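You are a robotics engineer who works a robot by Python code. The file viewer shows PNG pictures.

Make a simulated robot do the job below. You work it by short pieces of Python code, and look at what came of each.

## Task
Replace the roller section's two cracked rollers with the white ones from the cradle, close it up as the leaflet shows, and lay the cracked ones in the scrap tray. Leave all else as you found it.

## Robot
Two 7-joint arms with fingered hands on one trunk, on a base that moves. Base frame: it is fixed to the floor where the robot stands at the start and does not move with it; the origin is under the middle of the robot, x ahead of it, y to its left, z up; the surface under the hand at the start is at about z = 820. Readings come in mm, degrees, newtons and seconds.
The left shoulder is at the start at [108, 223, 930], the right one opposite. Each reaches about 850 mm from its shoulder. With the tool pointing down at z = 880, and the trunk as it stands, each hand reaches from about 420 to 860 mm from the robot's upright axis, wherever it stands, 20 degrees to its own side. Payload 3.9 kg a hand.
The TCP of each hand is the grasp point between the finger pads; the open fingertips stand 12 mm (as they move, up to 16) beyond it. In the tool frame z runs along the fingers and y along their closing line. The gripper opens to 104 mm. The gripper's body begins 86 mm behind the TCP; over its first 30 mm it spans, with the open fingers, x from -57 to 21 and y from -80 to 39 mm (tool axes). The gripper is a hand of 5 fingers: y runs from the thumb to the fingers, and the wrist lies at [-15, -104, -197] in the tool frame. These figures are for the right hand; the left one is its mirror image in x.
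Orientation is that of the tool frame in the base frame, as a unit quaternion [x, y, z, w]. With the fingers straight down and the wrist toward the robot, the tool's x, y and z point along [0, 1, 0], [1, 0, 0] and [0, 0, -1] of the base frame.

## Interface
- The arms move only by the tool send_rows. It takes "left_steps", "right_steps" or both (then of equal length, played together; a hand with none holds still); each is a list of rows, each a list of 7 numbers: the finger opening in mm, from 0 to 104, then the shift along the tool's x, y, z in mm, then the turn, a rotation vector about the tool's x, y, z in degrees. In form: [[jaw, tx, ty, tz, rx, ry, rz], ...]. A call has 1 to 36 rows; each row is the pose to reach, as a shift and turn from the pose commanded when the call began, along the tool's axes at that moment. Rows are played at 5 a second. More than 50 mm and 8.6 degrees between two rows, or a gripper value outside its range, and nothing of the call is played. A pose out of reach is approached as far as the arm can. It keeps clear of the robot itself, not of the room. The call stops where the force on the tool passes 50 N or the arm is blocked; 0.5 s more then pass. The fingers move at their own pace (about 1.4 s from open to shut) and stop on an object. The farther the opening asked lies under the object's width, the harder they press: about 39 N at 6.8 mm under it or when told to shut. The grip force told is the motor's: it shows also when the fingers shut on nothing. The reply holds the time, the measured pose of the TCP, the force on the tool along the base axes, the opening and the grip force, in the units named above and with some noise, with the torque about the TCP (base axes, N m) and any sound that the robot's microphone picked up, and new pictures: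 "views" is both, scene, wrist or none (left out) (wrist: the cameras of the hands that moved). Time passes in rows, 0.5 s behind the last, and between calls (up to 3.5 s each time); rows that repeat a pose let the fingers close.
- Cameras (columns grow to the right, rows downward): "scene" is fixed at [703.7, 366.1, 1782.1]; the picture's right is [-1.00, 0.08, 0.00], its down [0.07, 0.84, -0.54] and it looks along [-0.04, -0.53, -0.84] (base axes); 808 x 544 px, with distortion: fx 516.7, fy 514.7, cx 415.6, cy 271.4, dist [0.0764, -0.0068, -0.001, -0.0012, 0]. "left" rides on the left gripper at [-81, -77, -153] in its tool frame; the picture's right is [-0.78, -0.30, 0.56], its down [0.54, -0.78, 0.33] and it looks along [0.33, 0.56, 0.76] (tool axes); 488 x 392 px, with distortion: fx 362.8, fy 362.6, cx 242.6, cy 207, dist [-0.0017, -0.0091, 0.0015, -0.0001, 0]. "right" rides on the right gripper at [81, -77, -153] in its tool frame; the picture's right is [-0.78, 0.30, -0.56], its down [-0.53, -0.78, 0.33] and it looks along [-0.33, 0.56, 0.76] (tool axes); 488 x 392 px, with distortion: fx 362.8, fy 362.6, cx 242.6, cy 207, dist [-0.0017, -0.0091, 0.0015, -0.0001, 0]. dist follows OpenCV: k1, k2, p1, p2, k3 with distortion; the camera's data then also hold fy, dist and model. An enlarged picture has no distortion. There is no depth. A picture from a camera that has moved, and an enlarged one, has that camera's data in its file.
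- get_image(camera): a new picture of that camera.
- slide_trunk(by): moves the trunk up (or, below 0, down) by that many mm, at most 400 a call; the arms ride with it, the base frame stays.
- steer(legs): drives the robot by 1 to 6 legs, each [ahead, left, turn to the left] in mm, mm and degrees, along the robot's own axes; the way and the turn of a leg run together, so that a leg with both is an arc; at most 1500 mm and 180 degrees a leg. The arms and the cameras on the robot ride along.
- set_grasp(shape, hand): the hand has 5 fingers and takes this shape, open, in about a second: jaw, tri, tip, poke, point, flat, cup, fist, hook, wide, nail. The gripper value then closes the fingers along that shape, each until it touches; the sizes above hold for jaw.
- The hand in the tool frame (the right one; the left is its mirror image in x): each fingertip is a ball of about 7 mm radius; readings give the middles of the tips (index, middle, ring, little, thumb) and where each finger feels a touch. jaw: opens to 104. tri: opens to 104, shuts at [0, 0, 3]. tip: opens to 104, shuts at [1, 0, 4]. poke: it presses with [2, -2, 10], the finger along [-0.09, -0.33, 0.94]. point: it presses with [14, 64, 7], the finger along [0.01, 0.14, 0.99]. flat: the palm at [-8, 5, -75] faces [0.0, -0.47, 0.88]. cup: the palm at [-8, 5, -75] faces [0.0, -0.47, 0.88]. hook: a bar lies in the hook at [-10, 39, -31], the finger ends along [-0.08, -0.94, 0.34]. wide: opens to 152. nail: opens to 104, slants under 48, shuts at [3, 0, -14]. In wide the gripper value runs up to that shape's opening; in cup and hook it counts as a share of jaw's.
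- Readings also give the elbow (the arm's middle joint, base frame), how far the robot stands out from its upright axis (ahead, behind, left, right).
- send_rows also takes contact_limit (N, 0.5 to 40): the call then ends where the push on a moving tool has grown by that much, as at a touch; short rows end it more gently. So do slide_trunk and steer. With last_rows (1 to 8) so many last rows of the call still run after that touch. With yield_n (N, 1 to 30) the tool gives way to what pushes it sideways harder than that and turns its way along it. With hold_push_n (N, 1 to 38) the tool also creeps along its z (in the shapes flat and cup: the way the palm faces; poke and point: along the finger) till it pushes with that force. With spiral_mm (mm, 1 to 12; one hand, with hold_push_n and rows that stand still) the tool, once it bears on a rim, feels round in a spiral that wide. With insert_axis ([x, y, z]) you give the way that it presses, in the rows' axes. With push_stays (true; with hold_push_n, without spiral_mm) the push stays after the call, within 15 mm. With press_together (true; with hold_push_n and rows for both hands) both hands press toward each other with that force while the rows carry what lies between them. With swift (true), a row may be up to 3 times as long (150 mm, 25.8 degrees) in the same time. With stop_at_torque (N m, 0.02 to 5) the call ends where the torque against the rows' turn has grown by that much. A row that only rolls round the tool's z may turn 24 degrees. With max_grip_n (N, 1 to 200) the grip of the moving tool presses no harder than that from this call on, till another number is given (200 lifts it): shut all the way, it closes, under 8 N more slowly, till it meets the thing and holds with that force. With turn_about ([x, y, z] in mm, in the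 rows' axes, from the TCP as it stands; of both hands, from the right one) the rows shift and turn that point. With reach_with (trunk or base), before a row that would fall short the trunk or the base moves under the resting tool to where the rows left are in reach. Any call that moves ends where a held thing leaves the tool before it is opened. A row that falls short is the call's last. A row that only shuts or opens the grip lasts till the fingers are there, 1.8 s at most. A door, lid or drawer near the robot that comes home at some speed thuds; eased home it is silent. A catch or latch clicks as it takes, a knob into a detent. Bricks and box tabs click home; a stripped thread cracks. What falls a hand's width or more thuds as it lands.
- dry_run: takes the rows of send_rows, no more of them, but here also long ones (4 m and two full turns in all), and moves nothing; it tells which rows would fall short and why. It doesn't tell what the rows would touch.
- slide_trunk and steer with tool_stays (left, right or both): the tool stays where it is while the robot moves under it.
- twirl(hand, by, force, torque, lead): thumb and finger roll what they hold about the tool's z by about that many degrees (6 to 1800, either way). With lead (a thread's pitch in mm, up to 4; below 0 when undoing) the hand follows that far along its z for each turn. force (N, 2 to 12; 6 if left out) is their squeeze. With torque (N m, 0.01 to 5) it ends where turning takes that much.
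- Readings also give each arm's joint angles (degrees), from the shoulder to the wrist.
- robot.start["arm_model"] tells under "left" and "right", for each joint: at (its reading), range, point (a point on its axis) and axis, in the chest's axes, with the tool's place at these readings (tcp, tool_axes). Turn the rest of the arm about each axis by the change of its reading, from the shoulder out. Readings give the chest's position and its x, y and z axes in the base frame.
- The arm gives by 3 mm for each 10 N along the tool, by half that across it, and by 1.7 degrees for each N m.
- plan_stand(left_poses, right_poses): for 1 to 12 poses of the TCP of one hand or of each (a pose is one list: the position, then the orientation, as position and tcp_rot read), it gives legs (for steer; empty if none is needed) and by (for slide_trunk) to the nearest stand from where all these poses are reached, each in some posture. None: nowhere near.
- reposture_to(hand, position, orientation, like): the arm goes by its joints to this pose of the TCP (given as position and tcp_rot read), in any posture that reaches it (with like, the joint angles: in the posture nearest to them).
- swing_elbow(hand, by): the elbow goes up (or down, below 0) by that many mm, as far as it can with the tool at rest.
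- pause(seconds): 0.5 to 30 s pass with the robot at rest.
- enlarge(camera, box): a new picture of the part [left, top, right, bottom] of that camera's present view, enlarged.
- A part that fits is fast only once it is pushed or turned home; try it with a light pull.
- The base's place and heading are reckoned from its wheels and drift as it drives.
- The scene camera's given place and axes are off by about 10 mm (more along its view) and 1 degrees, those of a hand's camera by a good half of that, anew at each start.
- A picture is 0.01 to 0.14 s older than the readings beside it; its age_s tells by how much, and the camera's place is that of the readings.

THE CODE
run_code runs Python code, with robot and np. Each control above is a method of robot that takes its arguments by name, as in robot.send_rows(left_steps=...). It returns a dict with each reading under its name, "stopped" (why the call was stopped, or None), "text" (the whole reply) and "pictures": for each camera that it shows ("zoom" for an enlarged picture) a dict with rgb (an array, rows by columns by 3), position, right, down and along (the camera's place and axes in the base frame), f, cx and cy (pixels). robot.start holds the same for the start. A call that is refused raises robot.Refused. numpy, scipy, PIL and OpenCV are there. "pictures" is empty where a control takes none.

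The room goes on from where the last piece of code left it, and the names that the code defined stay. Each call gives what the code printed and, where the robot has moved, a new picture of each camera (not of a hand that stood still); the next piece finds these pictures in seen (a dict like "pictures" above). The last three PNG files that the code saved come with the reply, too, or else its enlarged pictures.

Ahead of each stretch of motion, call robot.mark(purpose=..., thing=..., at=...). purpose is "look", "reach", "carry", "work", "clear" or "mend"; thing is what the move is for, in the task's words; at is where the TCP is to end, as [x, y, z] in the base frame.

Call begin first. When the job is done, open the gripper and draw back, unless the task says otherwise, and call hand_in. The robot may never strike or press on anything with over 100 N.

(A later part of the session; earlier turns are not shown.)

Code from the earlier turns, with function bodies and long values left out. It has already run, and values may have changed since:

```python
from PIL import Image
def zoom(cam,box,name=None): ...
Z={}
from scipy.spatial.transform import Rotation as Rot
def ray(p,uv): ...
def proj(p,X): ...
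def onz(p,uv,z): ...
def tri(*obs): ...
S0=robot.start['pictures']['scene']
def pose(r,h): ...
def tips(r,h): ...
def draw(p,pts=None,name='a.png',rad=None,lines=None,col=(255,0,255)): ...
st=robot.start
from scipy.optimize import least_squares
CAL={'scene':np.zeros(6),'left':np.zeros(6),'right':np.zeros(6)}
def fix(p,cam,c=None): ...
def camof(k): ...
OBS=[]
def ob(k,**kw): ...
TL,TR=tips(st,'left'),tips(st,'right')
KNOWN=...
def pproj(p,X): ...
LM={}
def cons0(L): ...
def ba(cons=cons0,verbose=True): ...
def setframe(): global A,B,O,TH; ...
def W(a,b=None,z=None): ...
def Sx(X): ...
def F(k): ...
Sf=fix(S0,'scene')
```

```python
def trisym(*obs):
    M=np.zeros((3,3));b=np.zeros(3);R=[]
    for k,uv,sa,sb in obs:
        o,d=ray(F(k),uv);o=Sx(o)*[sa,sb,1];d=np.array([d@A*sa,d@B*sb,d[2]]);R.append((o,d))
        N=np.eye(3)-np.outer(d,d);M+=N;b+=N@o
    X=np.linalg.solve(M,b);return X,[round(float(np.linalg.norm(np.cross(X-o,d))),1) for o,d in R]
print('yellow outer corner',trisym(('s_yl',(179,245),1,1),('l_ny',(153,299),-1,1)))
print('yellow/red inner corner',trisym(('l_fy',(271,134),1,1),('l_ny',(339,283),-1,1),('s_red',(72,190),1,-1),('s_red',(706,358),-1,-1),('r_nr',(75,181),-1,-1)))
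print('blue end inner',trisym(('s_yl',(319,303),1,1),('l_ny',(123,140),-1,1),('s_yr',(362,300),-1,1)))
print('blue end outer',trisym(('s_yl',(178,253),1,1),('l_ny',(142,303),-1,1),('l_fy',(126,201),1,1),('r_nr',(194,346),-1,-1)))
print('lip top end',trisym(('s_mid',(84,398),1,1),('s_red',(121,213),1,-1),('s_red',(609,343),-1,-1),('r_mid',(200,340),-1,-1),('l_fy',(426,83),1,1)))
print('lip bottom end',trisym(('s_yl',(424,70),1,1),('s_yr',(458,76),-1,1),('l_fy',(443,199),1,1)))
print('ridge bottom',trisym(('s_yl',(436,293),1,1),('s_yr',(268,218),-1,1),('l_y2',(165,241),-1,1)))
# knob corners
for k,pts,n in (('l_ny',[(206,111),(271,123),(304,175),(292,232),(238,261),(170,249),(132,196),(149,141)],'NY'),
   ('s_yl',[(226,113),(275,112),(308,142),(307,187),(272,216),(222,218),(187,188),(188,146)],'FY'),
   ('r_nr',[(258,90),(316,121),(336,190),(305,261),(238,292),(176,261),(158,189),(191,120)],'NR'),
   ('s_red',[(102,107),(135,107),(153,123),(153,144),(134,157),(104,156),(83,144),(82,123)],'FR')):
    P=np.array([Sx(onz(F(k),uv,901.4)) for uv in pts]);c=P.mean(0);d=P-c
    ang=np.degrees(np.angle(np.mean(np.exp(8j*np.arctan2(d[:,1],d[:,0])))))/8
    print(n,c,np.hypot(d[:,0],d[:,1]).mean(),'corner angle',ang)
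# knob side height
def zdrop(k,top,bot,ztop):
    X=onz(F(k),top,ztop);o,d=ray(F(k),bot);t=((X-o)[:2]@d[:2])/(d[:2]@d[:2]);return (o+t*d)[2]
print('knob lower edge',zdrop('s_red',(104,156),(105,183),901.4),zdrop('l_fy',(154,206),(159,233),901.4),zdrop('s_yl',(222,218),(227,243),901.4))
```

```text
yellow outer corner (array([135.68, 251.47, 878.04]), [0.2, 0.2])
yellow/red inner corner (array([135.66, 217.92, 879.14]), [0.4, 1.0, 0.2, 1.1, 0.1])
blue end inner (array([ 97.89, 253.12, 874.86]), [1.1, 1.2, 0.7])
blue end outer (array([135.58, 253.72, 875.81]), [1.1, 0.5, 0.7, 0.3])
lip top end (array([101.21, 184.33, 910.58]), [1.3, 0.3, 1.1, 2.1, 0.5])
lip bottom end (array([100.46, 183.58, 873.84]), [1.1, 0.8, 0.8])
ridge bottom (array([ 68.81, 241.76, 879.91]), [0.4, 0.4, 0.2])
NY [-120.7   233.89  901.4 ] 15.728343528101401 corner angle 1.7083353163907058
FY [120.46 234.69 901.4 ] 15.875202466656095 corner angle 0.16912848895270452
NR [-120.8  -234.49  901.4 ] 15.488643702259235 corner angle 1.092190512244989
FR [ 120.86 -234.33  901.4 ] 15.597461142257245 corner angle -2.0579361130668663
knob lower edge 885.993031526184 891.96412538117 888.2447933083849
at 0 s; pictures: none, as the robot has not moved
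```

```python
def silh(k,uv):
    o,d=ray(F(k),uv);o=Sx(o);d=np.array([d@B,d[2]]);d/=np.linalg.norm(d);return o[1:],np.array([-d[1],d[0]])
def fitcyl(obs,x0):
    L=[silh(k,uv) for k,uv in obs]
    s=least_squares(lambda x:[abs((x[:2]-o)@n)-x[2] for o,n in L],x0);return s.x,s.fun
print('r4',fitcyl([('s_mid',(280,134)),('s_mid',(660,251)),('s_mid',(262,199)),('s_mid',(600,305)),('r_mid2',(200,100)),('r_mid2',(20,146)),('r_mid2',(220,168)),('r_mid2',(20,225))],[26,868,15]))
print('r7',fitcyl([('s_red',(115,346)),('s_red',(545,462)),('s_red',(100,420)),('s_red',(500,528)),('r_mid',(370,56)),('r_mid',(125,203)),('r_mid',(395,103)),('r_mid',(175,260))],[-132,868,15]))
print('c1',fitcyl([('s_cr',(250,75)),('s_cr',(660,223)),('s_cr',(225,152)),('s_cr',(630,302)),('l_cr',(258,200)),('l_cr',(366,200)),('l_cr2',(262,100)),('l_cr2',(381,100))],[369,845,15]))
print('c2',fitcyl([('s_cr',(180,215)),('s_cr',(605,375)),('s_cr',(150,297)),('s_cr',(575,459)),('l_cr',(84,200)),('l_cr',(183,200)),('l_cr2',(71,100)),('l_cr2',(180,100))],[428,845,15]))
print('base',[onz(Sf,(540,425),z) for z in (100,200,300)],[onz(Sf,(600,350),z) for z in (100,200,300)])
def RT(yaw,pitch=0,roll=0):
    # yaw: direction of tool y (thumb->fingers) from the section's a axis; pitch>0 leans fingers forward
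    return Rot.from_euler('z',TH+yaw,degrees=True)*Rot.from_matrix(np.array([[0,1,0],[1,0,0],[0,0,-1.]]).T)*Rot.from_euler('xy',[-pitch,roll],degrees=True)
def PS(a,b,z,yaw,pitch=0): return list(W(a,b,z))+list(RT(yaw,pitch).as_quat())
Lp=[PS(-120,234,895,-22),PS(120,234,895,-22),PS(0,234,910,-90),PS(-100,150,898,0),PS(240,150,845,0),PS(0,428,845,-90),PS(0,26,868,-90)]
Rp=[PS(-120,-234,895,22),PS(120,-234,895,22),PS(0,-234,888,90),PS(-100,-150,898,0),PS(240,-150,845,0),PS(0,26,868,90)]
for extra in ([],[PS(345,-450,840,-15,10)]):
    r=robot.plan_stand(left_poses=Lp,right_poses=Rp+extra);print({k:v for k,v in r.items() if k!='pictures'})
```

```text
r4 (array([ 27.24, 864.4 ,  15.  ]), array([ 0.31, -0.7 , -0.66,  0.3 ,  0.84, -0.47,  0.94, -0.56]))
r7 (array([-137.32,  865.  ,   15.22]), array([-1.08,  0.34,  0.7 , -1.34,  0.09,  0.57, -0.69,  1.41]))
c1 (array([368.22, 841.36,  15.8 ]), array([-0.38,  0.18,  0.01, -0.2 ,  0.  ,  0.09,  0.19,  0.11]))
c2 (array([429.22, 840.89,  15.92]), array([-0.17,  0.12,  0.33, -0.37, -0.16,  0.11,  0.2 , -0.06]))
base [array([255.31, -61.03, 100.  ]), array([281.81, -34.96, 200.  ]), array([308.3,  -8.9, 300. ])] [array([  -9.76, -301.89,  100.  ]), array([  32.43, -261.56,  200.  ]), array([  74.62, -221.23,  300.  ])]
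{'stopped': None, 'text': 'legs: [[150.0, -150.0, 0.0], [0.0, 0.0, -30.0]]\nby: 0.0', 'legs': [[150.0, -150.0, 0.0], [0.0, 0.0, -30.0]], 'by': 0.0}
{'stopped': None, 'text': 'legs: None\nby: None', 'legs': None, 'by': None}
at 0 s; pictures: scene
```

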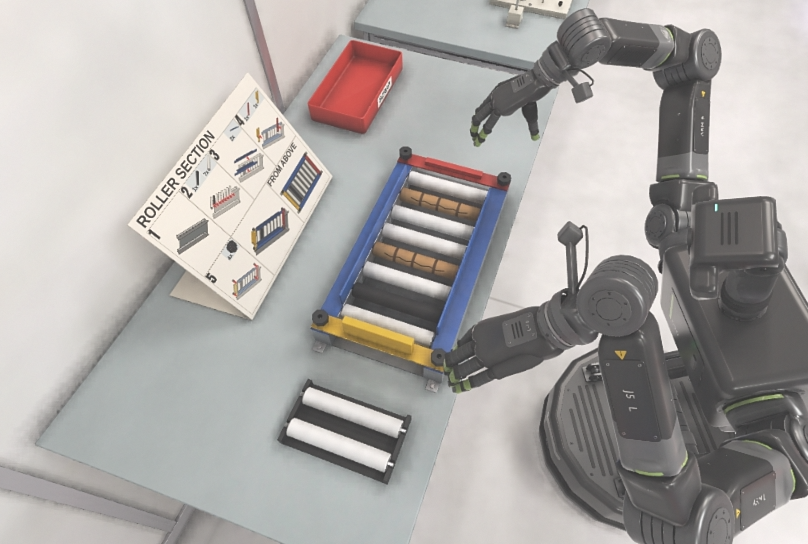

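```python
AM=robot.start['arm_model']
def rod(a,t):
    K=np.array([[0,-a[2],a[1]],[a[2],0,-a[0]],[-a[1],a[0],0]]);return np.eye(3)+np.sin(t)*K+(1-np.cos(t))*K@K
def fk(h,q,full=False):
    m=AM[h];R=np.eye(3);t=np.zeros(3);pts=[];axs=[]
    for i in range(7):
        a=np.array(m['axis'][i]);a=a/np.linalg.norm(a);p=np.array(m['point'][i])
        pts.append(R@p+t);axs.append(R@a)
        Ri=rod(a,np.radians(q[i]-m['at'][i]));t=t+R@(p-Ri@p);R=R@Ri
    P=R@np.array(m['tcp'])+t;Rt=R@np.array(m['tool_axes']).T
    return (P,Rt,np.array(pts),np.array(axs)) if full else (P,Rt)
def chest(r): return np.array(r['chest position']),np.array(r['chest axes']).T
cp,cR=chest(st)
for h in ('left','right'):
    P,Rt=fk(h,st[h+'_joint angles']);print(cR@P+cp,st[h+'_position'])
def ik(h,P,Rm,q0,cp,cR,iters=60,center=0.15):
    Pc=cR.T@(P-cp);Rc=cR.T@Rm;rg=np.array(AM[h]['range']);q=np.array(q0,float);mid=rg.mean(1);hw=(rg[:,1]-rg[:,0])/2
    for it in range(iters):
        p,R,pts,axs=fk(h,q,True)
        e=np.concatenate([(Pc-p)/200,Rot.from_matrix(Rc@R.T).as_rotvec()])
        J=np.concatenate([np.cross(axs,p-pts)/200,axs],1).T
        Ji=J.T@np.linalg.inv(J@J.T+1e-3*np.eye(6))
        g=-((q-mid)/hw)**7*center*(it<iters-8)
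        dq=Ji@e+(np.eye(7)-Ji@J)@g
        dq*=min(1,0.4/(np.abs(dq).max()+1e-9))
        q=np.clip(q+np.degrees(dq),rg[:,0],rg[:,1])
    p,R,pts,_=fk(h,q,True)
    err=np.linalg.norm(Pc-p)+200*np.linalg.norm(Rot.from_matrix(Rc@R.T).as_rotvec())
    return q,err,np.minimum(q-rg[:,0],rg[:,1]-q).min(),cR@pts[3]+cp
def standchest(a,b,yaw,dz=0):
    Rz=Rot.from_euler('z',TH+yaw,degrees=True).as_matrix();return W(a,b,dz)+Rz@cp,Rz@cR
QS={'left':[st['left_joint angles'],[60,40,-30,80,70,-60,0],[33,124,-19,100,-119,-77,-20]],'right':[st['right_joint angles'],[139,20,58,73,-73,-115,-47],[60,40,30,80,-70,-60,0]]}
def test(stand,h,ps):
    c=standchest(*stand);out=[]
    for q0 in QS[h]:
        q,e,m,el=ik(h,W(*ps[:3]),RT(*ps[3:]).as_matrix(),q0,*c);out.append((round(e,1),round(m),q.round(),Sx(el).round()))
    return out
for stand in [(-500,-40,0)]:
    for h,ps in [('left',(-120,234,895,-22)),('left',(120,234,895,-22)),('left',(0,234,910,-90)),('left',(-100,150,898,0)),('left',(240,150,845,0)),('left',(0,428,845,-90)),('left',(0,27,868,-90)),('left',(0,-137,868,-90)),
       ('right',(-120,-234,895,22)),('right',(120,-234,895,22)),('right',(0,-234,888,90)),('right',(-100,-150,898,0)),('right',(240,-150,845,0)),('right',(0,27,868,90)),('right',(335,-440,840,-15,15))]:
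        print(h,ps)
        for o in test(stand,h,ps): print('    ',*o)
```

```text
[ 565.72  112.32 1114.34] [568.7, 110.3, 1111.9]
[ 448.84 -388.55 1047.26] [450.6, -389.5, 1044.7]
left (-120, 234, 895, -22)
     0.0 6 [104.  85. -41. 138. 102. -88.  34.] [-352.  509.  941.]
     0.0 6 [ 92.  83. -27. 138. 102. -90.  35.] [-343.  508.  932.]
     147.1 0 [  41.  147.  -19.  136. -164.  -32.  -45.] [-470.  367. 1190.]
left (120, 234, 895, -22)
     0.0 33 [114.  55. -65.  93.  83. -82.  15.] [-191.  441.  950.]
     0.0 29 [108.  53. -57.  93.  80. -86.  15.] [-182.  435.  933.]
     113.6 0 [  -3.  147.   -2.   93. -164.  -31.  -42.] [-266.  362. 1174.]
left (0, 234, 910, -90)
     0.0 18 [115.  60. -64.  91. 124. -97. -48.] [-217.  459.  954.]
     0.0 17 [114.  60. -63.  91. 124. -98. -47.] [-216.  459.  952.]
     41.7 0 [   0.  147.    0.   90. -164.  -74. -102.] [-280.  362. 1181.]
left (-100, 150, 898, 0)
     0.0 3 [140.  60. -78. 141.  93. -97.  80.] [-239.  457. 1024.]
     0.0 3 [140.  60. -77. 141.  93. -97.  80.] [-238.  457. 1022.]
     252.4 0 [  39.  147.   -1.  135. -164.  -30.   -2.] [-464.  362. 1195.]
left (240, 150, 845, 0)
     0.0 36 [113.  30. -73.  70.  63. -79.  38.] [-101.  331.  950.]
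     0.0 29 [105.  27. -58.  70.  52. -86.  33.] [-93. 317. 914.]
     359.4 0 [ -22.  147.   -1.   84. -164.  -17.   -2.] [-195.  362. 1121.]
left (0, 428, 845, -90)
     0.0 7 [ 117.   71.  -77.   67.  123. -108.  -83.] [-270.  487.  948.]
     0.0 7 [ 116.   71.  -76.   67.  123. -108.  -82.] [-269.  487.  947.]
     3.1 0 [ -16.  147.  -24.   67. -161.  -91. -130.] [-220.  368. 1138.]
left (0, 27, 868, -90)
     0.0 32 [107.  37. -61. 101. 108. -83. -23.] [-119.  364.  925.]
     0.0 30 [106.  36. -59. 101. 107. -85. -22.] [-118.  362.  919.]
     122.7 0 [ -10.  147.   28.  101. -164.  -48.  -82.] [-236.  354. 1162.]
left (0, -137, 868, -90)
     0.0 35 [111.  12. -66.  88.  98. -78. -12.] [-68. 231. 941.]
     0.0 34 [109.  11. -63.  88.  96. -80. -12.] [-68. 227. 932.]
     282.8 0 [ -18.  147.   42.   96. -164.  -38.  -68.] [-206.  350. 1142.]
right (-120, -234, 895, 22)
     0.0 2 [ 19. 119.  37. 142. 108. -59.  47.] [-372. -544. 1098.]
     330.5 0 [ 114.  -23.   34.  144. -112. -115. -113.] [ -89. -145.  966.]
     330.5 0 [ 114.  -23.   34.  144. -112. -115. -113.] [ -89. -145.  966.]
right (120, -234, 895, 22)
     0.0 13 [-30. 134.  63.  96. 101. -57.  26.] [-201. -484. 1078.]
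     84.1 0 [  96.  -23.   36.   96.  -34. -115.  -51.] [ -92. -146.  870.]
     83.2 0 [  96.  -23.   35.   96.  -34. -115.  -50.] [ -92. -145.  870.]
right (0, -234, 888, 90)
     0.0 23 [-37. 124.  74.  98. 137. -74. -50.] [-220. -522. 1033.]
     3.6 0 [ 164.  -23.  138.   98. -112.  -98. -137.] [-202. -147. 1170.]
     0.0 22 [105.  52. -54.  98. 116. -93. -36.] [-176. -509.  923.]
right (-100, -150, 898, 0)
     0.0 7 [-13. 139.  74. 137.  98. -77.  93.] [-244. -461. 1144.]
     434.0 0 [  93.  -23.  -12.  133. -115. -115.  -70.] [-101. -131.  858.]
     434.0 0 [  93.  -23.  -12.  133. -115. -115.  -70.] [-101. -131.  858.]
right (240, -150, 845, 0)
     140.8 0 [-53. 147.  81.  70.  77. -68.  51.] [-119. -425. 1010.]
     0.0 15 [  90.   -7.   -8.   66.   -2. -100.   10.] [ -81. -219.  837.]
     0.0 15 [  91.   -5.  -11.   66.    2. -100.   13.] [ -79. -230.  838.]
right (0, 27, 868, 90)
     128.7 0 [-49. 147.  86.  94. 122. -58. -21.] [-126. -424. 1032.]
     323.8 0 [ 168.  -23.  147.  111.  -80.  -95. -120.] [-217. -145. 1180.]
     0.0 26 [102.  12. -53.  92.  90. -89. -13.] [ -70. -313.  894.]
right (335, -440, 840, -15, 15)
     0.0 0 [-53. 147.  61.  43.  89. -41.  33.] [-119. -426. 1005.]
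     0.0 20 [107.  -3.  60.  43. -47. -58. -23.] [ -65. -263.  922.]
     0.0 29 [ 99.   6.  27.  43. -20. -66. -10.] [ -71. -305.  882.]
at 0 s; pictures: none, as the robot has not moved
```

```python
def rel(P0,R0,P,R,jaw):
    return [float(jaw)]+list(R0.inv().apply(P-P0))+list(np.degrees((R0.inv()*R).as_rotvec()))
def dry_at(stand,h,ps):
    Rz=Rot.from_euler('z',TH+stand[2],degrees=True)
    P=Rz.inv().apply(W(*ps[:3])-W(stand[0],stand[1],0));R=Rz.inv()*RT(*ps[3:])
    P0,R0=pose(st,h)
    r=robot.dry_run(**{h+'_steps':[rel(P0,R0,P,R,50)]});return r['text']
stand=(-510,-50,0)
for h,ps in [('left',(-120,234,895,-22)),('left',(-100,150,898,0)),('left',(0,429,843,-90)),('left',(240,150,845,0)),('right',(-120,-234,895,22)),('right',(-100,-150,898,0)),('right',(240,-150,845,0)),('right',(0,27,868,90)),('right',(345,-440,840,-15,15)),('right',(385,-440,840,-15,15)),('right',(385,-440,840,-15,0)),('right',(430,-440,840,-15,0))]:
    print(h,ps,dry_at(stand,h,ps))
```

```text
left (-120, 234, 895, -22) every row is in reach
left fingertips at the last pose, as now bent (base frame): [[441.0, 258.0, 893.0], [448.0, 273.0, 892.0], [456.0, 289.0, 896.0], [459.0, 304.0, 915.0], [335.0, 308.0, 894.0]]
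left (-100, 150, 898, 0) every row is in reach
left fingertips at the last pose, as now bent (base frame): [[468.0, 195.0, 896.0], [469.0, 212.0, 895.0], [470.0, 229.0, 899.0], [467.0, 244.0, 918.0], [351.0, 201.0, 897.0]]
left (0, 429, 843, -90) every row is in reach
left fingertips at the last pose, as now bent (base frame): [[504.0, 422.0, 841.0], [521.0, 421.0, 840.0], [538.0, 420.0, 844.0], [553.0, 423.0, 863.0], [510.0, 539.0, 842.0]]
left (240, 150, 845, 0) every row is in reach
left fingertips at the last pose, as now bent (base frame): [[808.0, 195.0, 844.0], [809.0, 212.0, 843.0], [810.0, 229.0, 847.0], [807.0, 244.0, 866.0], [691.0, 201.0, 844.0]]
right (-120, -234, 895, 22) every row is in reach
right fingertips at the last pose, as now bent (base frame): [[442.0, -156.0, 893.0], [450.0, -172.0, 892.0], [456.0, -187.0, 896.0], [460.0, -202.0, 915.0], [336.0, -205.0, 894.0]]
right (-100, -150, 898, 0) every row is in reach
right fingertips at the last pose, as now bent (base frame): [[469.0, -94.0, 896.0], [470.0, -111.0, 895.0], [470.0, -128.0, 899.0], [468.0, -143.0, 918.0], [352.0, -99.0, 897.0]]
right (240, -150, 845, 0) right hand would fall short: row 1 (row 1: joint 2 at its end (1 is at the shoulder); short by 96.0 mm and 0.0 degrees; another posture of the arm reaches the last pose; with reach_with the robot looks for a place from which the rows are in reach)
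right fingertips at the last pose, as now bent (base frame): [[809.0, -94.0, 844.0], [810.0, -111.0, 843.0], [810.0, -128.0, 847.0], [808.0, -143.0, 866.0], [692.0, -100.0, 845.0]]
right (0, 27, 868, 90) right hand would fall short: row 1 (row 1: joint 2 at its end (1 is at the shoulder); short by 91.0 mm and 16.0 degrees; another posture of the arm reaches the last pose; with reach_with the robot looks for a place from which the rows are in reach)
right fingertips at the last pose, as now bent (base frame): [[505.0, 135.0, 866.0], [522.0, 136.0, 865.0], [539.0, 136.0, 869.0], [554.0, 134.0, 888.0], [511.0, 18.0, 867.0]]
right (345, -440, 840, -15, 15) right hand would fall short: row 1 (row 1: joint 2 at its end (1 is at the shoulder); short by 20.0 mm and 1.0 degrees; another posture of the arm reaches the last pose; with reach_with the robot looks for a place from which the rows are in reach)
right fingertips at the last pose, as now bent (base frame): [[912.0, -399.0, 854.0], [909.0, -416.0, 853.0], [903.0, -432.0, 857.0], [893.0, -445.0, 875.0], [801.0, -376.0, 825.0]]
right (385, -440, 840, -15, 15) right hand would fall short: row 1 (row 1: joint 2 at its end (1 is at the shoulder); short by 73.0 mm and 3.0 degrees; no clear posture reaches the last pose from here; it does with the base 100.0 mm ahead and 0.0 to the left; with reach_with the robot looks for a place from which the rows are in reach)
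right fingertips at the last pose, as now bent (base frame): [[952.0, -399.0, 854.0], [949.0, -416.0, 853.0], [943.0, -432.0, 857.0], [933.0, -445.0, 875.0], [841.0, -376.0, 825.0]]
right (385, -440, 840, -15, 0) right hand would fall short: row 1 (row 1: joint 2 at its end (1 is at the shoulder); short by 131.0 mm and 4.0 degrees; no clear posture reaches the last pose from here; it does with the base 200.0 mm ahead and 0.0 to the left; with reach_with the robot looks for a place from which the rows are in reach)
right fingertips at the last pose, as now bent (base frame): [[953.0, -400.0, 839.0], [950.0, -416.0, 838.0], [945.0, -433.0, 842.0], [939.0, -447.0, 861.0], [839.0, -375.0, 840.0]]
right (430, -440, 840, -15, 0) right hand would fall short: row 1 (row 1: joint 2 at its end (1 is at the shoulder); short by 181.0 mm and 5.0 degrees; no clear posture reaches the last pose from here; it does with the base 200.0 mm ahead and 0.0 to the left; with reach_with the robot looks for a place from which the rows are in reach)
right fingertips at the last pose, as now bent (base frame): [[998.0, -400.0, 839.0], [995.0, -417.0, 838.0], [990.0, -433.0, 842.0], [984.0, -447.0, 861.0], [884.0, -375.0, 840.0]]
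at 0 s; pictures: scene
```

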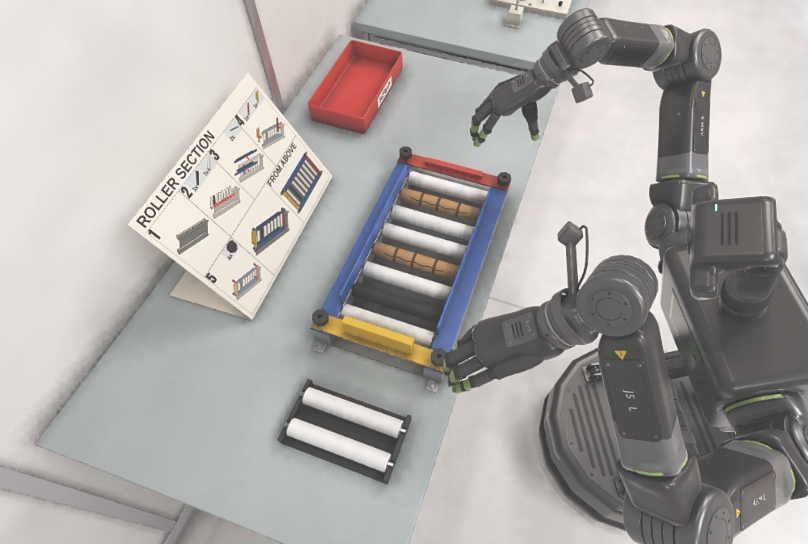

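```python
def swivel(h,P,Rm,q0,c,n=40):
    # walk the null space both ways; returns list of (q,margin,elbow)
    q,e,m,el=ik(h,P,Rm,q0,*c)
    if e>1: return []
    out=[(q,m,el)];rg=np.array(AM[h]['range'])
    for sg in (1,-1):
        qq=q.copy();prev=None
        for i in range(n):
            p,R,pts,axs=fk(h,qq,True);J=np.concatenate([np.cross(axs,p-pts)/200,axs],1).T
            v=np.linalg.svd(J)[2][-1]
            v=v*(sg*np.sign(v[np.argmax(np.abs(v))]) if prev is None else np.sign(v@prev));prev=v
            qq,e,m,el=ik(h,P,Rm,qq+8*v,*c,iters=3,center=0)
            if e>1 or m<=0: break
            out.append((qq,m,el))
    return out
KEY=[('left',(-120,234,898,-67)),('left',(-120,234,898,-22)),('left',(-120,234,898,22)),('left',(120,234,898,-67)),('left',(0,234,912,-90)),('left',(-101,100,900,0)),('left',(-101,150,900,0)),('left',(235,100,847,0)),('left',(0,429,845,-90)),('left',(0,-137,868,-90)),('left',(225,385,839,-45)),
 ('right',(-120,-234,898,67)),('right',(-120,-234,898,22)),('right',(0,-234,890,90)),('right',(-101,-150,900,0)),('right',(0,27,868,90)),('right',(375,-450,843,-15,20))]
for stand in [(-495,-55,0),(-510,-55,0)]:
    print(stand);c=standchest(*stand)
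    for h,ps in KEY:
        o=swivel(h,W(*ps[:3]),RT(*ps[3:]).as_matrix(),[110,55,-60,95,90,-85,10],c,25)
        if not o: print(h,ps,'none');continue
        b=max(o,key=lambda t:t[1]);print(h,ps,'best margin',round(b[1]),b[0].round(),'elbow z',round(b[2][2]),'range',round(min(t[2][2] for t in o)),round(max(t[2][2] for t in o)))
```

```text
(-495, -55, 0)
left (-120, 234, 898, -67) best margin 21 [ 72.  80. -12. 123. 122. -92. -18.] elbow z 909 range 832 954
left (-120, 234, 898, -22) best margin 7 [  69.   75.    2.  137.  100. -102.   33.] elbow z 889 range 857 945
left (-120, 234, 898, 22) best margin 1 [ 127.   74.  -60.  143.   93. -114.   85.] elbow z 971 range 971 1015
left (120, 234, 898, -67) best margin 36 [133.  52. -97.  71. 127. -79. -46.] elbow z 1012 range 882 1099
left (0, 234, 912, -90) best margin 26 [ 144.   64. -104.   90.  138.  -88.  -58.] elbow z 1017 range 895 1084
left (-101, 100, 900, 0) best margin 4 [ 124.   47.  -59.  140.   90. -110.   89.] elbow z 997 range 982 1113
left (-101, 150, 900, 0) best margin 3 [ 116.   57.  -48.  141.   91. -112.   78.] elbow z 961 range 961 1060
left (235, 100, 847, 0) best margin 45 [125.  29. -94.  72.  75. -70.  47.] elbow z 1004 range 826 1124
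left (0, 429, 845, -90) best margin 15 [ 150.   69. -127.   64.  139. -100.  -93.] elbow z 1004 range 927 1032
left (0, -137, 868, -90) best margin 41 [126.  18. -87.  91. 116. -62. -17.] elbow z 1019 range 820 1142
left (225, 385, 839, -45) none
right (-120, -234, 898, 67) best margin 13 [ 157.   72. -104.  131.  125.  -67.   -6.] elbow z 1013 range 830 1029
right (-120, -234, 898, 22) best margin 2 [ 166.   67. -104.  142.  103.  -74.   56.] elbow z 1047 range 908 1047
right (0, -234, 890, 90) best margin 35 [128.  55. -86. 100. 129. -79. -42.] elbow z 994 range 851 1134
right (-101, -150, 900, 0) best margin 8 [160.  38. -97. 136.  97. -83.  97.] elbow z 1133 range 1020 1162
right (0, 27, 868, 90) best margin 41 [126.  18. -87.  91. 116. -62. -17.] elbow z 1019 range 820 1142
right (375, -450, 843, -15, 20) best margin 28 [105.   5.  38.  30. -30. -52. -10.] elbow z 914 range 901 1009
(-510, -55, 0)
left (-120, 234, 898, -67) best margin 23 [ 83.  80. -25. 121. 122. -90. -19.] elbow z 916 range 835 965
left (-120, 234, 898, -22) best margin 9 [  72.   71.   -2.  135.   97. -104.   33.] elbow z 881 range 850 954
left (-120, 234, 898, 22) best margin 3 [ 132.   73.  -68.  141.   90. -111.   84.] elbow z 979 range 965 1021
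left (120, 234, 898, -67) best margin 35 [133.  49. -98.  66. 127. -80. -48.] elbow z 1015 range 883 1099
left (0, 234, 912, -90) best margin 26 [ 144.   61. -105.   87.  138.  -88.  -60.] elbow z 1023 range 899 1105
left (-101, 100, 900, 0) best margin 6 [ 128.   49.  -65.  138.   89. -106.   86.] elbow z 1007 range 978 1112
left (-101, 150, 900, 0) best margin 5 [ 119.   59.  -55.  139.   89. -108.   76.] elbow z 970 range 945 1072
left (235, 100, 847, 0) best margin 45 [124.  26. -93.  67.  76. -70.  44.] elbow z 1001 range 837 1114
left (0, 429, 845, -90) best margin 15 [ 149.   66. -129.   60.  141. -100.  -96.] elbow z 1013 range 931 1031
left (0, -137, 868, -90) best margin 40 [129.  17. -92.  88. 121. -60. -22.] elbow z 1034 range 818 1138
left (225, 385, 839, -45) none
right (-120, -234, 898, 67) best margin 15 [151.  71. -99. 129. 124. -68.  -7.] elbow z 1010 range 828 1036
right (-120, -234, 898, 22) best margin 4 [ 165.   66. -105.  140.  101.  -73.   54.] elbow z 1049 range 904 1059
right (0, -234, 890, 90) best margin 35 [129.  53. -87.  96. 129. -80. -44.] elbow z 997 range 854 1125
right (-101, -150, 900, 0) best margin 10 [159.  38. -99. 134.  96. -83.  95.] elbow z 1130 range 1015 1159
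right (0, 27, 868, 90) best margin 40 [129.  17. -92.  88. 121. -60. -22.] elbow z 1034 range 818 1138
right (375, -450, 843, -15, 20) none
at 0 s; pictures: none, as the robot has not moved
```

```python
def probe(x,zw):
    # wrist at (x,223,zw), hand leaning 45 deg
    R=RT(-TH,45);P=np.array([x,223,zw])-R.apply([15,-104,-197])
    P0,R0=pose(st,'left');t=robot.dry_run(left_steps=[rel(P0,R0,P,R,50)])['text'].split('\n')[0]
    return t
for zw in (860,1000,1100,1250):
    for x in (660,700,730,760,790):
        t=probe(x,zw);print(zw,x,t[t.find('short by'):t.find('; with reach_with')] if 'short' in t else t)
```

```text
860 660 every row is in reach
860 700 every row is in reach
860 730 every row is in reach
860 760 short by 32.0 mm and 3.0 degrees; the last pose is in reach with the trunk moved by -50.0 mm
860 790 short by 73.0 mm and 6.0 degrees; no clear posture reaches the last pose from here; it does with the base 100.0 mm ahead and 0.0 to the left
1000 660 every row is in reach
1000 700 every row is in reach
1000 730 every row is in reach
1000 760 short by 36.0 mm and 4.0 degrees; no clear posture reaches the last pose from here; it does with the base 100.0 mm ahead and 0.0 to the left
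1000 790 short by 83.0 mm and 8.0 degrees; no clear posture reaches the last pose from here; it does with the base 100.0 mm ahead and 0.0 to the left
1100 660 every row is in reach
1100 700 every row is in reach
1100 730 short by 21.0 mm and 2.0 degrees; no clear posture reaches the last pose from here; it does with the base 100.0 mm ahead and 0.0 to the left
1100 760 short by 70.0 mm and 7.0 degrees; no clear posture reaches the last pose from here; it does with the base 100.0 mm ahead and 0.0 to the left
1100 790 short by 117.0 mm and 12.0 degrees; no clear posture reaches the last pose from here; it does with the base 200.0 mm ahead and 0.0 to the left
1250 660 short by 10.0 mm and 1.0 degrees; the last pose is in reach with the trunk moved by 50.0 mm
1250 700 short by 76.0 mm and 10.0 degrees; no clear posture reaches the last pose from here; it does with the base 100.0 mm ahead and 0.0 to the left
1250 730 short by 122.0 mm and 14.0 degrees; no clear posture reaches the last pose from here; it does with the base 200.0 mm ahead and 0.0 to the left
1250 760 short by 165.0 mm and 18.0 degrees; no clear posture reaches the last pose from here; it does with the base 200.0 mm ahead and 0.0 to the left
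1250 790 short by 207.0 mm and 21.0 degrees; no clear posture reaches the last pose from here; it does with the base 200.0 mm ahead and 0.0 to the left
at 0 s; pictures: scene
```

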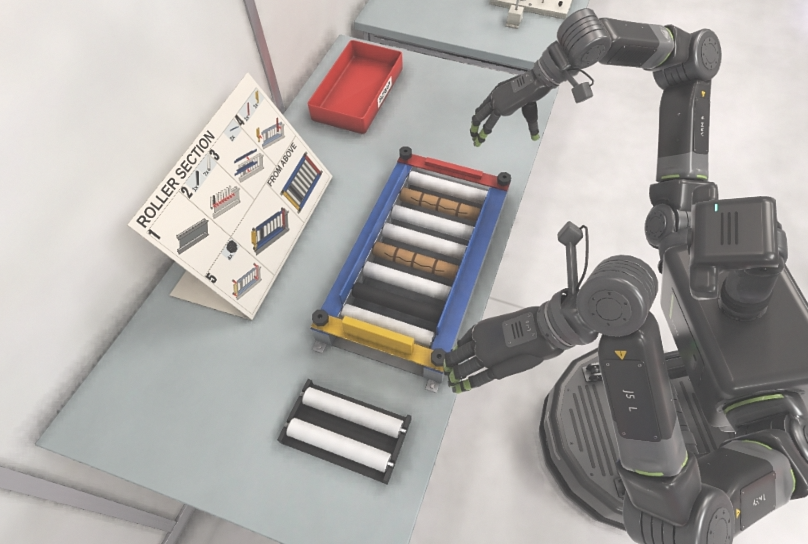

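```python
tgt=W(-500,-50,0)[:2]-np.array([-0.5,0]);dth=np.radians(TH-0.1)
c,s=np.cos(-dth/2),np.sin(-dth/2);way=np.array([[c,-s],[s,c]])@tgt/(np.sin(dth/2)/(dth/2))
print(tgt,way)
robot.mark(purpose='reach',thing='roller section',at=list(W(69,60,1112)))
r=robot.steer(legs=[[float(way[0]),float(way[1]),float(np.degrees(dth))]])
print(r['text']);last=r
print(Sx([r['robot x, y, heading'][0],r['robot x, y, heading'][1],0]))
```

```text
[160.8  -89.48] [177.73 -53.05]
t: 2.0
left_position: [722.7, -230.5, 1110.9]
left_tcp_rot: [0.842, 0.539, 0.0, -0.002]
left_wrist_force: [0.1, -0.3, -0.6]
left_wrist_torque: [0.01, 0.0, -0.03]
left_grip_width: 103.6
left_grasp_force: 0.1
left_shape: jaw
left_fingertips: [[-6.3, 58.8, 3.0], [11.0, 58.6, 3.7], [28.2, 60.5, 0.1], [43.5, 57.5, -18.8], [0.0, -59.0, 1.5]]
left_joint angles: [139.4, 19.6, -58.2, 73.1, 73.1, -115.3, 47.6]
left_elbow: [636.5, 38.8, 1090.9]
right_position: [406.9, -635.3, 1042.8]
right_tcp_rot: [0.843, 0.539, 0.0, -0.003]
right_wrist_force: [-0.3, -0.1, 0.8]
right_wrist_torque: [0.0, 0.01, 0.02]
right_grip_width: 103.5
right_grasp_force: 0.1
right_shape: jaw
right_fingertips: [[6.3, 57.5, 2.7], [-10.7, 59.0, 4.6], [-28.1, 58.5, -0.5], [-42.9, 57.5, -18.8], [0.2, -58.5, 1.4]]
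right_joint angles: [33.2, 124.3, 19.4, 100.5, 119.8, -77.1, 20.1]
right_elbow: [30.2, -568.0, 1119.6]
trunk travel left (down, up): [-75.0, 316.0]
robot x, y, heading: [162.1, -92.3, -24.8]
stands out: [647.0, 452.0, 396.0, 569.0]
chest position: [224.5, -122.3, 942.3]
chest axes: [[0.8508, -0.3931, -0.3487], [0.42, 0.9075, 0.0017], [0.3158, -0.1479, 0.9372]]
[-497.18  -51.81    0.  ]
at 2 s; pictures: scene, right, left
```

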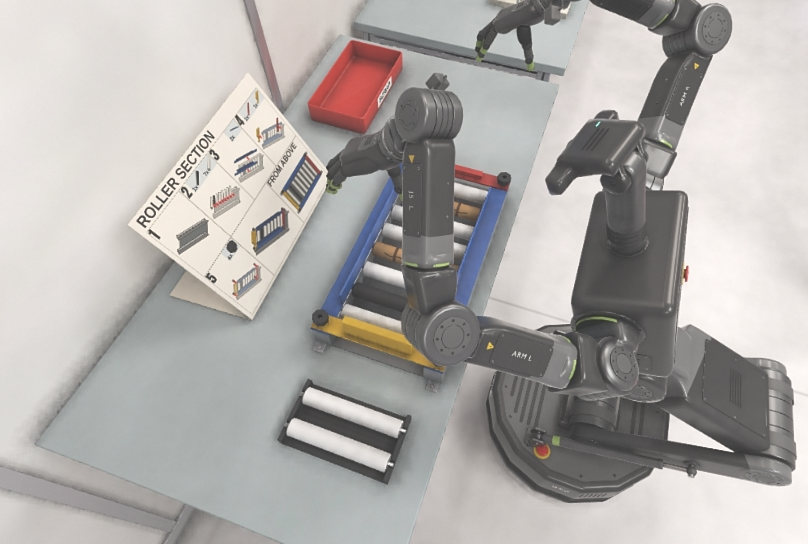

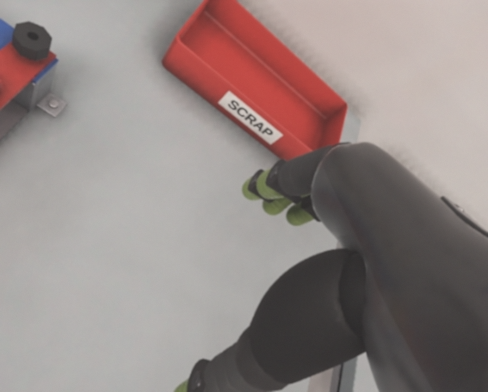

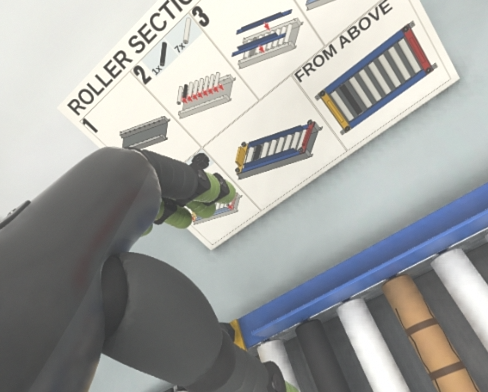

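```python
E0=set(Z.keys())
st1=last
def two(a,b,name): Image.fromarray(np.hstack([Z[a]['rgb'],Z[b]['rgb']])).save(name)
Z['l1_a']=zoom('left',[305,10,465,160]);Z['l1_b']=zoom('left',[50,60,290,260]);two('l1_a','l1_b','a.png')
Z['r1_a']=zoom('right',[0,15,130,125]);Z['r1_b']=zoom('right',[200,75,300,155]);two('r1_a','r1_b','b.png')
Z['s1_lf']=zoom('scene',[120,170,300,330],'c.png')
```

```text
at 2 s; pictures: a.png, b.png, c.png
```

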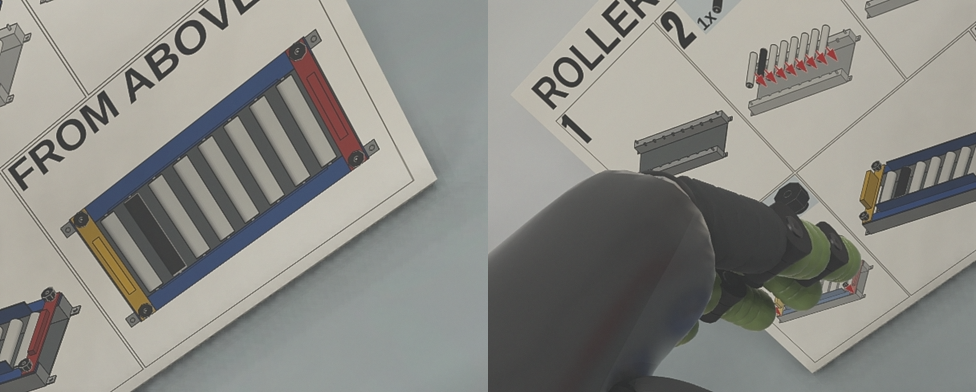

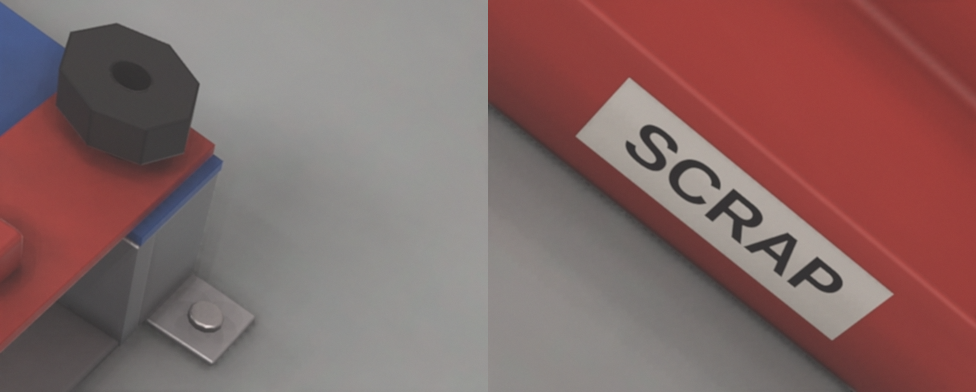

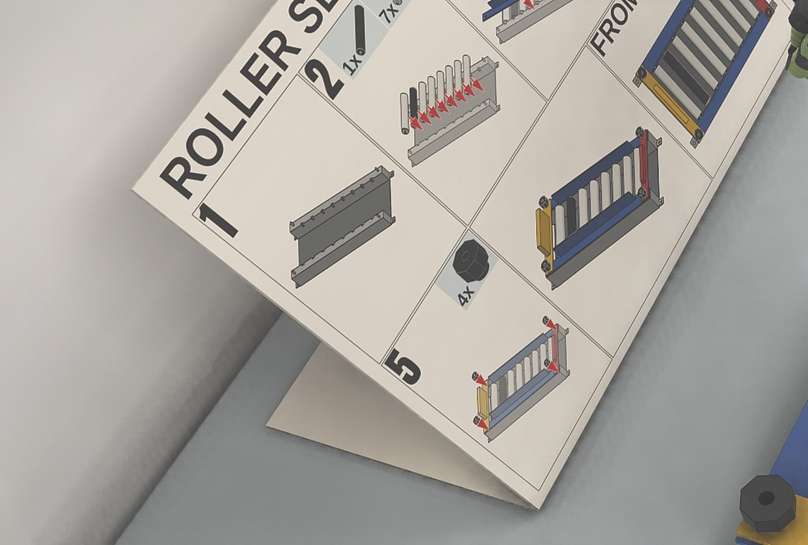

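```python
ob('l1_a',p1=(298,50),p2=(356,159),p3=(81,219),p4=(143,312),p5=(413,181),p7=(437,180))
ob('l1_b',q1=(23,95),q2=(307,172),q3=(325,363),q4=(422,294),q5=(419,80))
ob('s1_lf',q1=(131,189),q2=(470,227),q3=(538,491),q4=(613,357),q5=(547,99))
ob('r1_a',FR=(130,75),bFR=(205,314),fFR1=(256,318),fFR2=(213,362))
ob('r1_b',t1=(141,78),t2=(88,136),t3=(405,294),t4=(344,340))
ob('s_tray',t1=(491,337),t2=(495,382),t3=(560,223),t4=(562,266))
LM['bFR']=W(120.5,-266.3,827);LM['fFR1']=W(132,-276,823);LM['fFR2']=W(109,-276,823)
DR=np.zeros(3);PIV=np.array([162.,-92,0])
def drift(X,D,vec=False):
    R=rod(np.array([0,0,1.]),np.radians(D[2]))
    return R@X if vec else R@(X-PIV)+PIV+[D[0],D[1],0]
def F(k,C=None,D=None):
    cam=camof(k);p=fix(Z[k],cam,(C or CAL)[cam]);D=DR if D is None else D
    if k in E0 and cam!='scene':
        p['position']=drift(p['position'],D)
        for n in ('right','down','along'): p[n]=drift(p[n],D,True)
    return p
def cons1(L):
    r=cons0(L)
    r+=[(L['bFR'][2]-L['bFY'][2])/.3,(L['fFR1'][2]-L['fFY1'][2])/.3,(L['fFR2'][2]-L['fFY2'][2])/.3]
    r+=list((L['bFR']-L['FR']+L['bFY']-L['FY'])[:2]/.3)
    r+=[(L['t1'][2]-L['t3'][2])/.4,(L['t2'][2]-L['t4'][2])/.4,(L['fFY1'][2]-823)/1.5]
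    return r
def ba(cons=cons1,show=('FY','NY','FR','NR','fFY1')):
    global DR
    names=sorted({n for _,n,_ in OBS})
    for n in names:
        if n not in LM:
            o=[(F(k),uv) for k,m,uv in OBS if m==n]
            LM[n]=tri(*o)[0] if len(o)>1 else onz(*o[0],900)
    cams=['scene','left','right']
    x0=np.concatenate([CAL[c] for c in cams]+[DR]+[LM[n] for n in names])
    keys={o[0] for o in OBS}|{o[0] for o in KNOWN}
    def res(x):
        C={c:x[6*i:6*i+6] for i,c in enumerate(cams)};D=x[18:21]
        L={n:x[21+3*i:24+3*i] for i,n in enumerate(names)}
        P={k:F(k,C,D) for k in keys}
        r=[]
        for k,n,uv in OBS:
            q,z=pproj(P[k],L[n]);r+=list((q-uv)*z/P[k]['f']/0.5)
        for k,X,uv in KNOWN:
            q,z=pproj(P[k],drift(X,D) if k in E0 else X);r+=list((q-uv)*z/P[k]['f']/1.2)
        r+=list(C['scene']/[8,8,14,.8,.8,.8])+list(C['left']/[4,4,7,.5,.5,.5])+list(C['right']/[4,4,7,.5,.5,.5])+list(D/[5,5,.8])
        return np.array(r+cons(L))
    s=least_squares(res,x0,loss='soft_l1')
    for i,c in enumerate(cams): CAL[c]=s.x[6*i:6*i+6]
    DR=s.x[18:21]
    for i,n in enumerate(names): LM[n]=s.x[21+3*i:24+3*i]
    sd=np.sqrt(np.diag(np.linalg.inv(s.jac.T@s.jac)))
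    print(CAL,DR);print('sd',sd[:21])
    for i,n in enumerate(names):
        if n in show: print(n,LM[n],sd[21+3*i:24+3*i])
    r=res(s.x);print('rms',r.std(),[(OBS[i][:2],r[2*i:2*i+2]*.5) for i in range(len(OBS)) if np.abs(r[2*i:2*i+2]).max()>1.5])
    print('tips',r[2*len(OBS):2*len(OBS)+2*len(KNOWN)]*1.2)
    setframe();print(O,TH,Sx(LM['FY']))
ba()
print(Sx([162.1,-92.3,0]))
```

```text
{'scene': array([-1.31,  2.64, -8.62, -0.17,  0.7 ,  0.67]), 'left': array([-1.85, -5.31, -3.55, -0.3 ,  0.1 ,  0.04]), 'right': array([ 4.76, -1.84, -4.17, -0.3 ,  0.09, -0.1 ])} [-1.39 -1.47 -0.5 ]
sd [3.61 2.55 2.85 0.11 0.17 0.13 1.05 0.96 1.14 0.17 0.18 0.1  1.05 1.35 1.38 0.25 0.17 0.15 1.21 1.59 0.11]
FR [ 640.62 -523.23  901.37] [1.01 0.87 1.22]
FY [841.23 -99.4  901.38] [1.62 1.26 1.23]
NR [ 422.78 -420.1   901.33] [0.92 1.12 1.24]
NY [623.41   3.7  901.34] [1.56 1.45 1.24]
fFY1 [869.43 -67.1  823.11] [1.73 1.46 1.28]
rms 0.4106806102432535 [(('l1_b', 'q5'), array([-0.16, -1.04]))]
tips [ 1.33  0.26 -0.22  0.04  0.5   1.66  0.48 -0.56  0.1  -0.29 -0.22 -0.39  0.41 -0.31 -0.04 -0.81  0.94  0.51]
[ 632.01 -259.76    0.  ] -25.33126742711438 [120.5  234.45 901.38]
[-496.37  -49.69    0.  ]
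at 2 s; pictures: none, as the robot has not moved
```

```python
from scipy.spatial.transform import Slerp
def SP(r,h):
    P,R=pose(r,h);d=(RT(0).inv()*R)
    y=R.apply([0,1,0]);z=R.apply([0,0,1])
    return Sx(P),round(np.degrees(np.arctan2(y@B,y@A)),2),np.degrees(np.array([z@A,z@B]))
def rep(r,hs=('left','right')):
    global last
    last=r;print('t',r['t'],'stopped',r['stopped'])
    for h in hs:
        print(h,*SP(r,h),'w',r[h+'_grip_width'],'gf',r[h+'_grasp_force'],'F',np.array([np.array(r[h+'_wrist_force'])@A,np.array(r[h+'_wrist_force'])@B,r[h+'_wrist_force'][2]]),'T',r[h+'_wrist_torque'],'elb',Sx(r[h+'_elbow']).round(),'q',np.round(r[h+'_joint angles']))
    known=('t:','left_position','left_tcp','left_wrist','left_grip','left_grasp','left_shape','left_fingertips','left_joint','left_elbow','right_position','right_tcp','right_wrist','right_grip','right_grasp','right_shape','right_fingertips','right_joint','right_elbow','trunk travel','robot x','stands out','chest')
    for l in r['text'].split('\n'):
        if not l.startswith(known): print('  >',l)
    return r
robot.mark(purpose='reach',thing='knobs',at=list(W(120,234,960)))
r=rep(robot.slide_trunk(by=50));print(Sx(r['chest position']),r['chest axes'],r['trunk travel left (down, up)'])
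r=robot.set_grasp(shape='tip',hand='left');r=rep(robot.set_grasp(shape='tip',hand='right'))
print(r['left_fingertips'],r['right_fingertips'])
```

```text
t 3.3 stopped None
left [  70.08   65.32 1159.8 ] 0.58 [-0.19  0.12] w 103.6 gf 0.1 F [-0.21  0.68  0.8 ] T [0.01, 0.0, 0.0] elb [-136.  257. 1137.] q [ 130.   17.  -54.   70.   66. -115.   43.]
right [ -41.25 -435.02 1092.9 ] 0.58 [-0.39  0.24] w 103.5 gf 0.0 F [ 0.1   0.71 -0.3 ] T [-0.03, 0.02, 0.01] elb [-410. -543. 1172.] q [ 19. 122.  26.  99. 116. -77.  21.]
[-453.07  -49.78 1000.5 ] [[0.8778, -0.4057, -0.2546], [0.4198, 0.9076, 0.0013], [0.2305, -0.108, 0.9671]] [-125.0, 266.0]
t 5.1 stopped None
left [  68.98   66.02 1162.  ] 0.58 [-0.19  0.12] w 104.0 gf 0.0 F [ 0.49 -0.1  -0.2 ] T [0.01, 0.02, -0.03] elb [-137.  258. 1135.] q [ 130.   17.  -54.   70.   66. -115.   44.]
right [ -42.47 -435.71 1095.6 ] 0.52 [-0.13  0.22] w 103.4 gf 0.1 F [-0.49  0.1  -0.6 ] T [0.02, 0.01, 0.04] elb [-413. -543. 1171.] q [ 20. 122.  26.  99. 116. -77.  22.]
[[-0.8, 57.3, 1.5], [9.2, -4.5, -47.1], [25.2, -6.8, -55.2], [35.8, -8.4, -62.0], [-0.4, -60.9, 1.3]] [[0.2, 58.7, 2.6], [-9.6, -2.5, -42.7], [-24.6, -7.4, -50.1], [-36.9, -9.3, -57.1], [0.2, -58.5, 1.4]]
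at 5 s; pictures: scene, right, left
```

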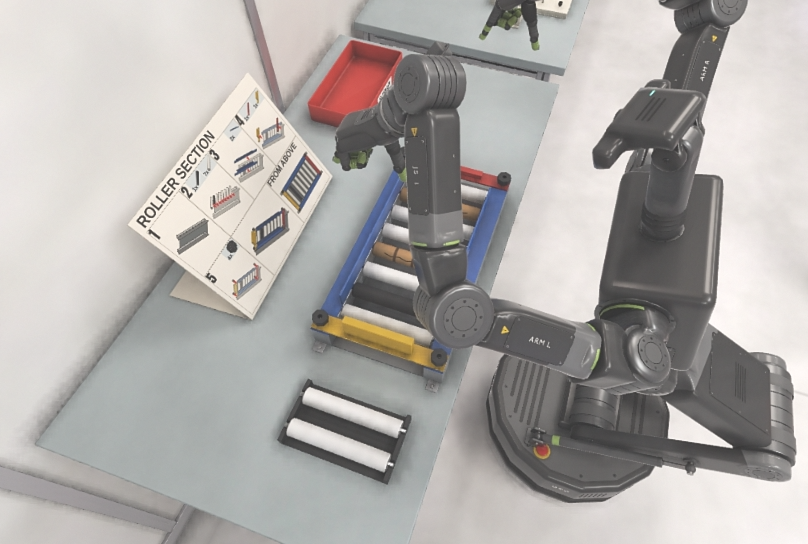

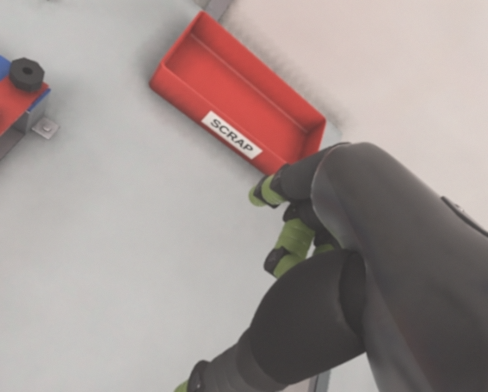

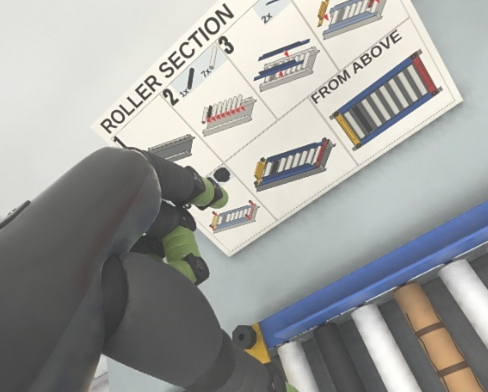

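```python
JAW={'left':104.,'right':104.}
def dense(P0,R0,j0,wps,rad):
    Ps=[P0]+[W(*w[:3]) for w in wps];Rs=[R0]+[RT(*w[3]) if isinstance(w[3],tuple) else (w[3] if isinstance(w[3],Rot) else RT(w[3])) for w in wps];Js=[j0]+[w[4] for w in wps]
    ref=R0;V=[np.concatenate([p,np.degrees((ref.inv()*r).as_rotvec()),[j]]) for p,r,j in zip(Ps,Rs,Js)]
    pts=[V[0]]
    for i in range(1,len(V)-1):
        l0=np.linalg.norm((V[i]-V[i-1])[:3]);l1=np.linalg.norm((V[i+1]-V[i])[:3])
        a=V[i]+(V[i-1]-V[i])*min(.5,rad/max(l0,1e-6));b=V[i]+(V[i+1]-V[i])*min(.5,rad/max(l1,1e-6))
        pts+=[(1-t)**2*a+2*t*(1-t)*V[i]+t*t*b for t in np.linspace(0,1,12)]
    pts.append(V[-1]);return np.array(pts)
def plan(moves,v=42,w=7.,rad=25,n=None,base=None,hold=0):
    D={};need=1
    for h,wps in moves.items():
        P0,R0=(base or {}).get(h) or pose(last,h)
        pts=dense(P0,R0,JAW[h],wps,rad);d=np.diff(pts,axis=0)
        s=np.concatenate([[0],np.cumsum(np.maximum.reduce([np.linalg.norm(d[:,:3],axis=1)/v,np.linalg.norm(d[:,3:6],axis=1)/w,np.abs(d[:,6])/15,np.full(len(d),1e-6)]))])
        D[h]=(P0,R0,pts,s);need=max(need,s[-1])
    n=n or int(np.ceil(need+(1.5 if need>1.5 else 0)))
    vel=np.minimum(1,np.minimum(np.arange(n)+1,n-np.arange(n))/2.) if n>=need+1 else np.ones(n)
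    u=np.cumsum(vel)/vel.sum();out={}
    for h,(P0,R0,pts,s) in D.items():
        X=np.array([np.interp(u*s[-1],s,pts[:,k]) for k in range(7)]).T
        rows=[[float(np.clip(x[6],0,104))]+[float(t) for t in R0.inv().apply(x[:3]-P0)]+[float(t) for t in x[3:6]] for x in X]
        out[h+'_steps']=rows+[rows[-1]]*hold
    return out
def go(left=None,right=None,check=True,v=42,w=7.,rad=25,n=None,hold=0,base=None,**kw):
    moves={h:m for h,m in (('left',left),('right',right)) if m}
    rows=plan(moves,v,w,rad,n,base,hold)
    if check:
        t=robot.dry_run(**rows)['text']
        if 'fall short' in t: print(t);raise RuntimeError('short')
    r=robot.send_rows(**rows,**kw)
    for h in moves: JAW[h]=rows[h+'_steps'][-1][0]
    return rep(r,tuple(moves))
def best(h,ps):
    o=swivel(h,W(*ps[:3]),RT(*ps[3:]).as_matrix(),[120,55,-80,85,110,-85,-20],chest(last),25);b=max(o,key=lambda t:t[1]);return b[0],b[1],Sx(b[2])
q,m,el=best('right',(120.5,-234.5,948,67.5));print(q,m,el)
robot.mark(purpose='reach',thing='far right knob',at=list(W(120.5,-234.5,948)))
r=rep(robot.reposture_to(hand='right',position=[float(x) for x in W(120.5,-234.5,948)],orientation=[float(x) for x in RT(67.5).as_quat()],like=[float(x) for x in q]),('right',))
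robot.mark(purpose='reach',thing='far left knob',at=list(W(120.5,234.5,948)))
r=go(left=[(120.5,234.5,1000,-67.5,56),(120.5,234.5,948,-67.5,50)],rad=40)
```

```text
[121.96  41.05 -90.82  70.5  120.85 -74.29 -36.78] 40.7140254410467 [-166.27 -470.37 1067.32]
t 9.8 stopped None
right [ 120.98 -235.97  948.2 ] 67.69 [-0.12  0.11] w 104.1 gf 0.0 F [ 0.22 -0.    0.1 ] T [0.02, 0.01, -0.03] elb [-166. -471. 1055.] q [117.  41. -83.  71. 116. -77. -35.]
t 13.7 stopped None
left [117.09 233.4  945.8 ] -67.3 [-0.06 -0.15] w 49.5 gf 0.0 F [-0.88  0.69 -0.4 ] T [-0.05, -0.01, 0.03] elb [-168.  380.  990.] q [101.  42. -50.  64.  98. -97. -43.]
  > left joints allow a turn about the tool's z of: [30.0, -190.0]
at 14 s; pictures: scene, right, left
```

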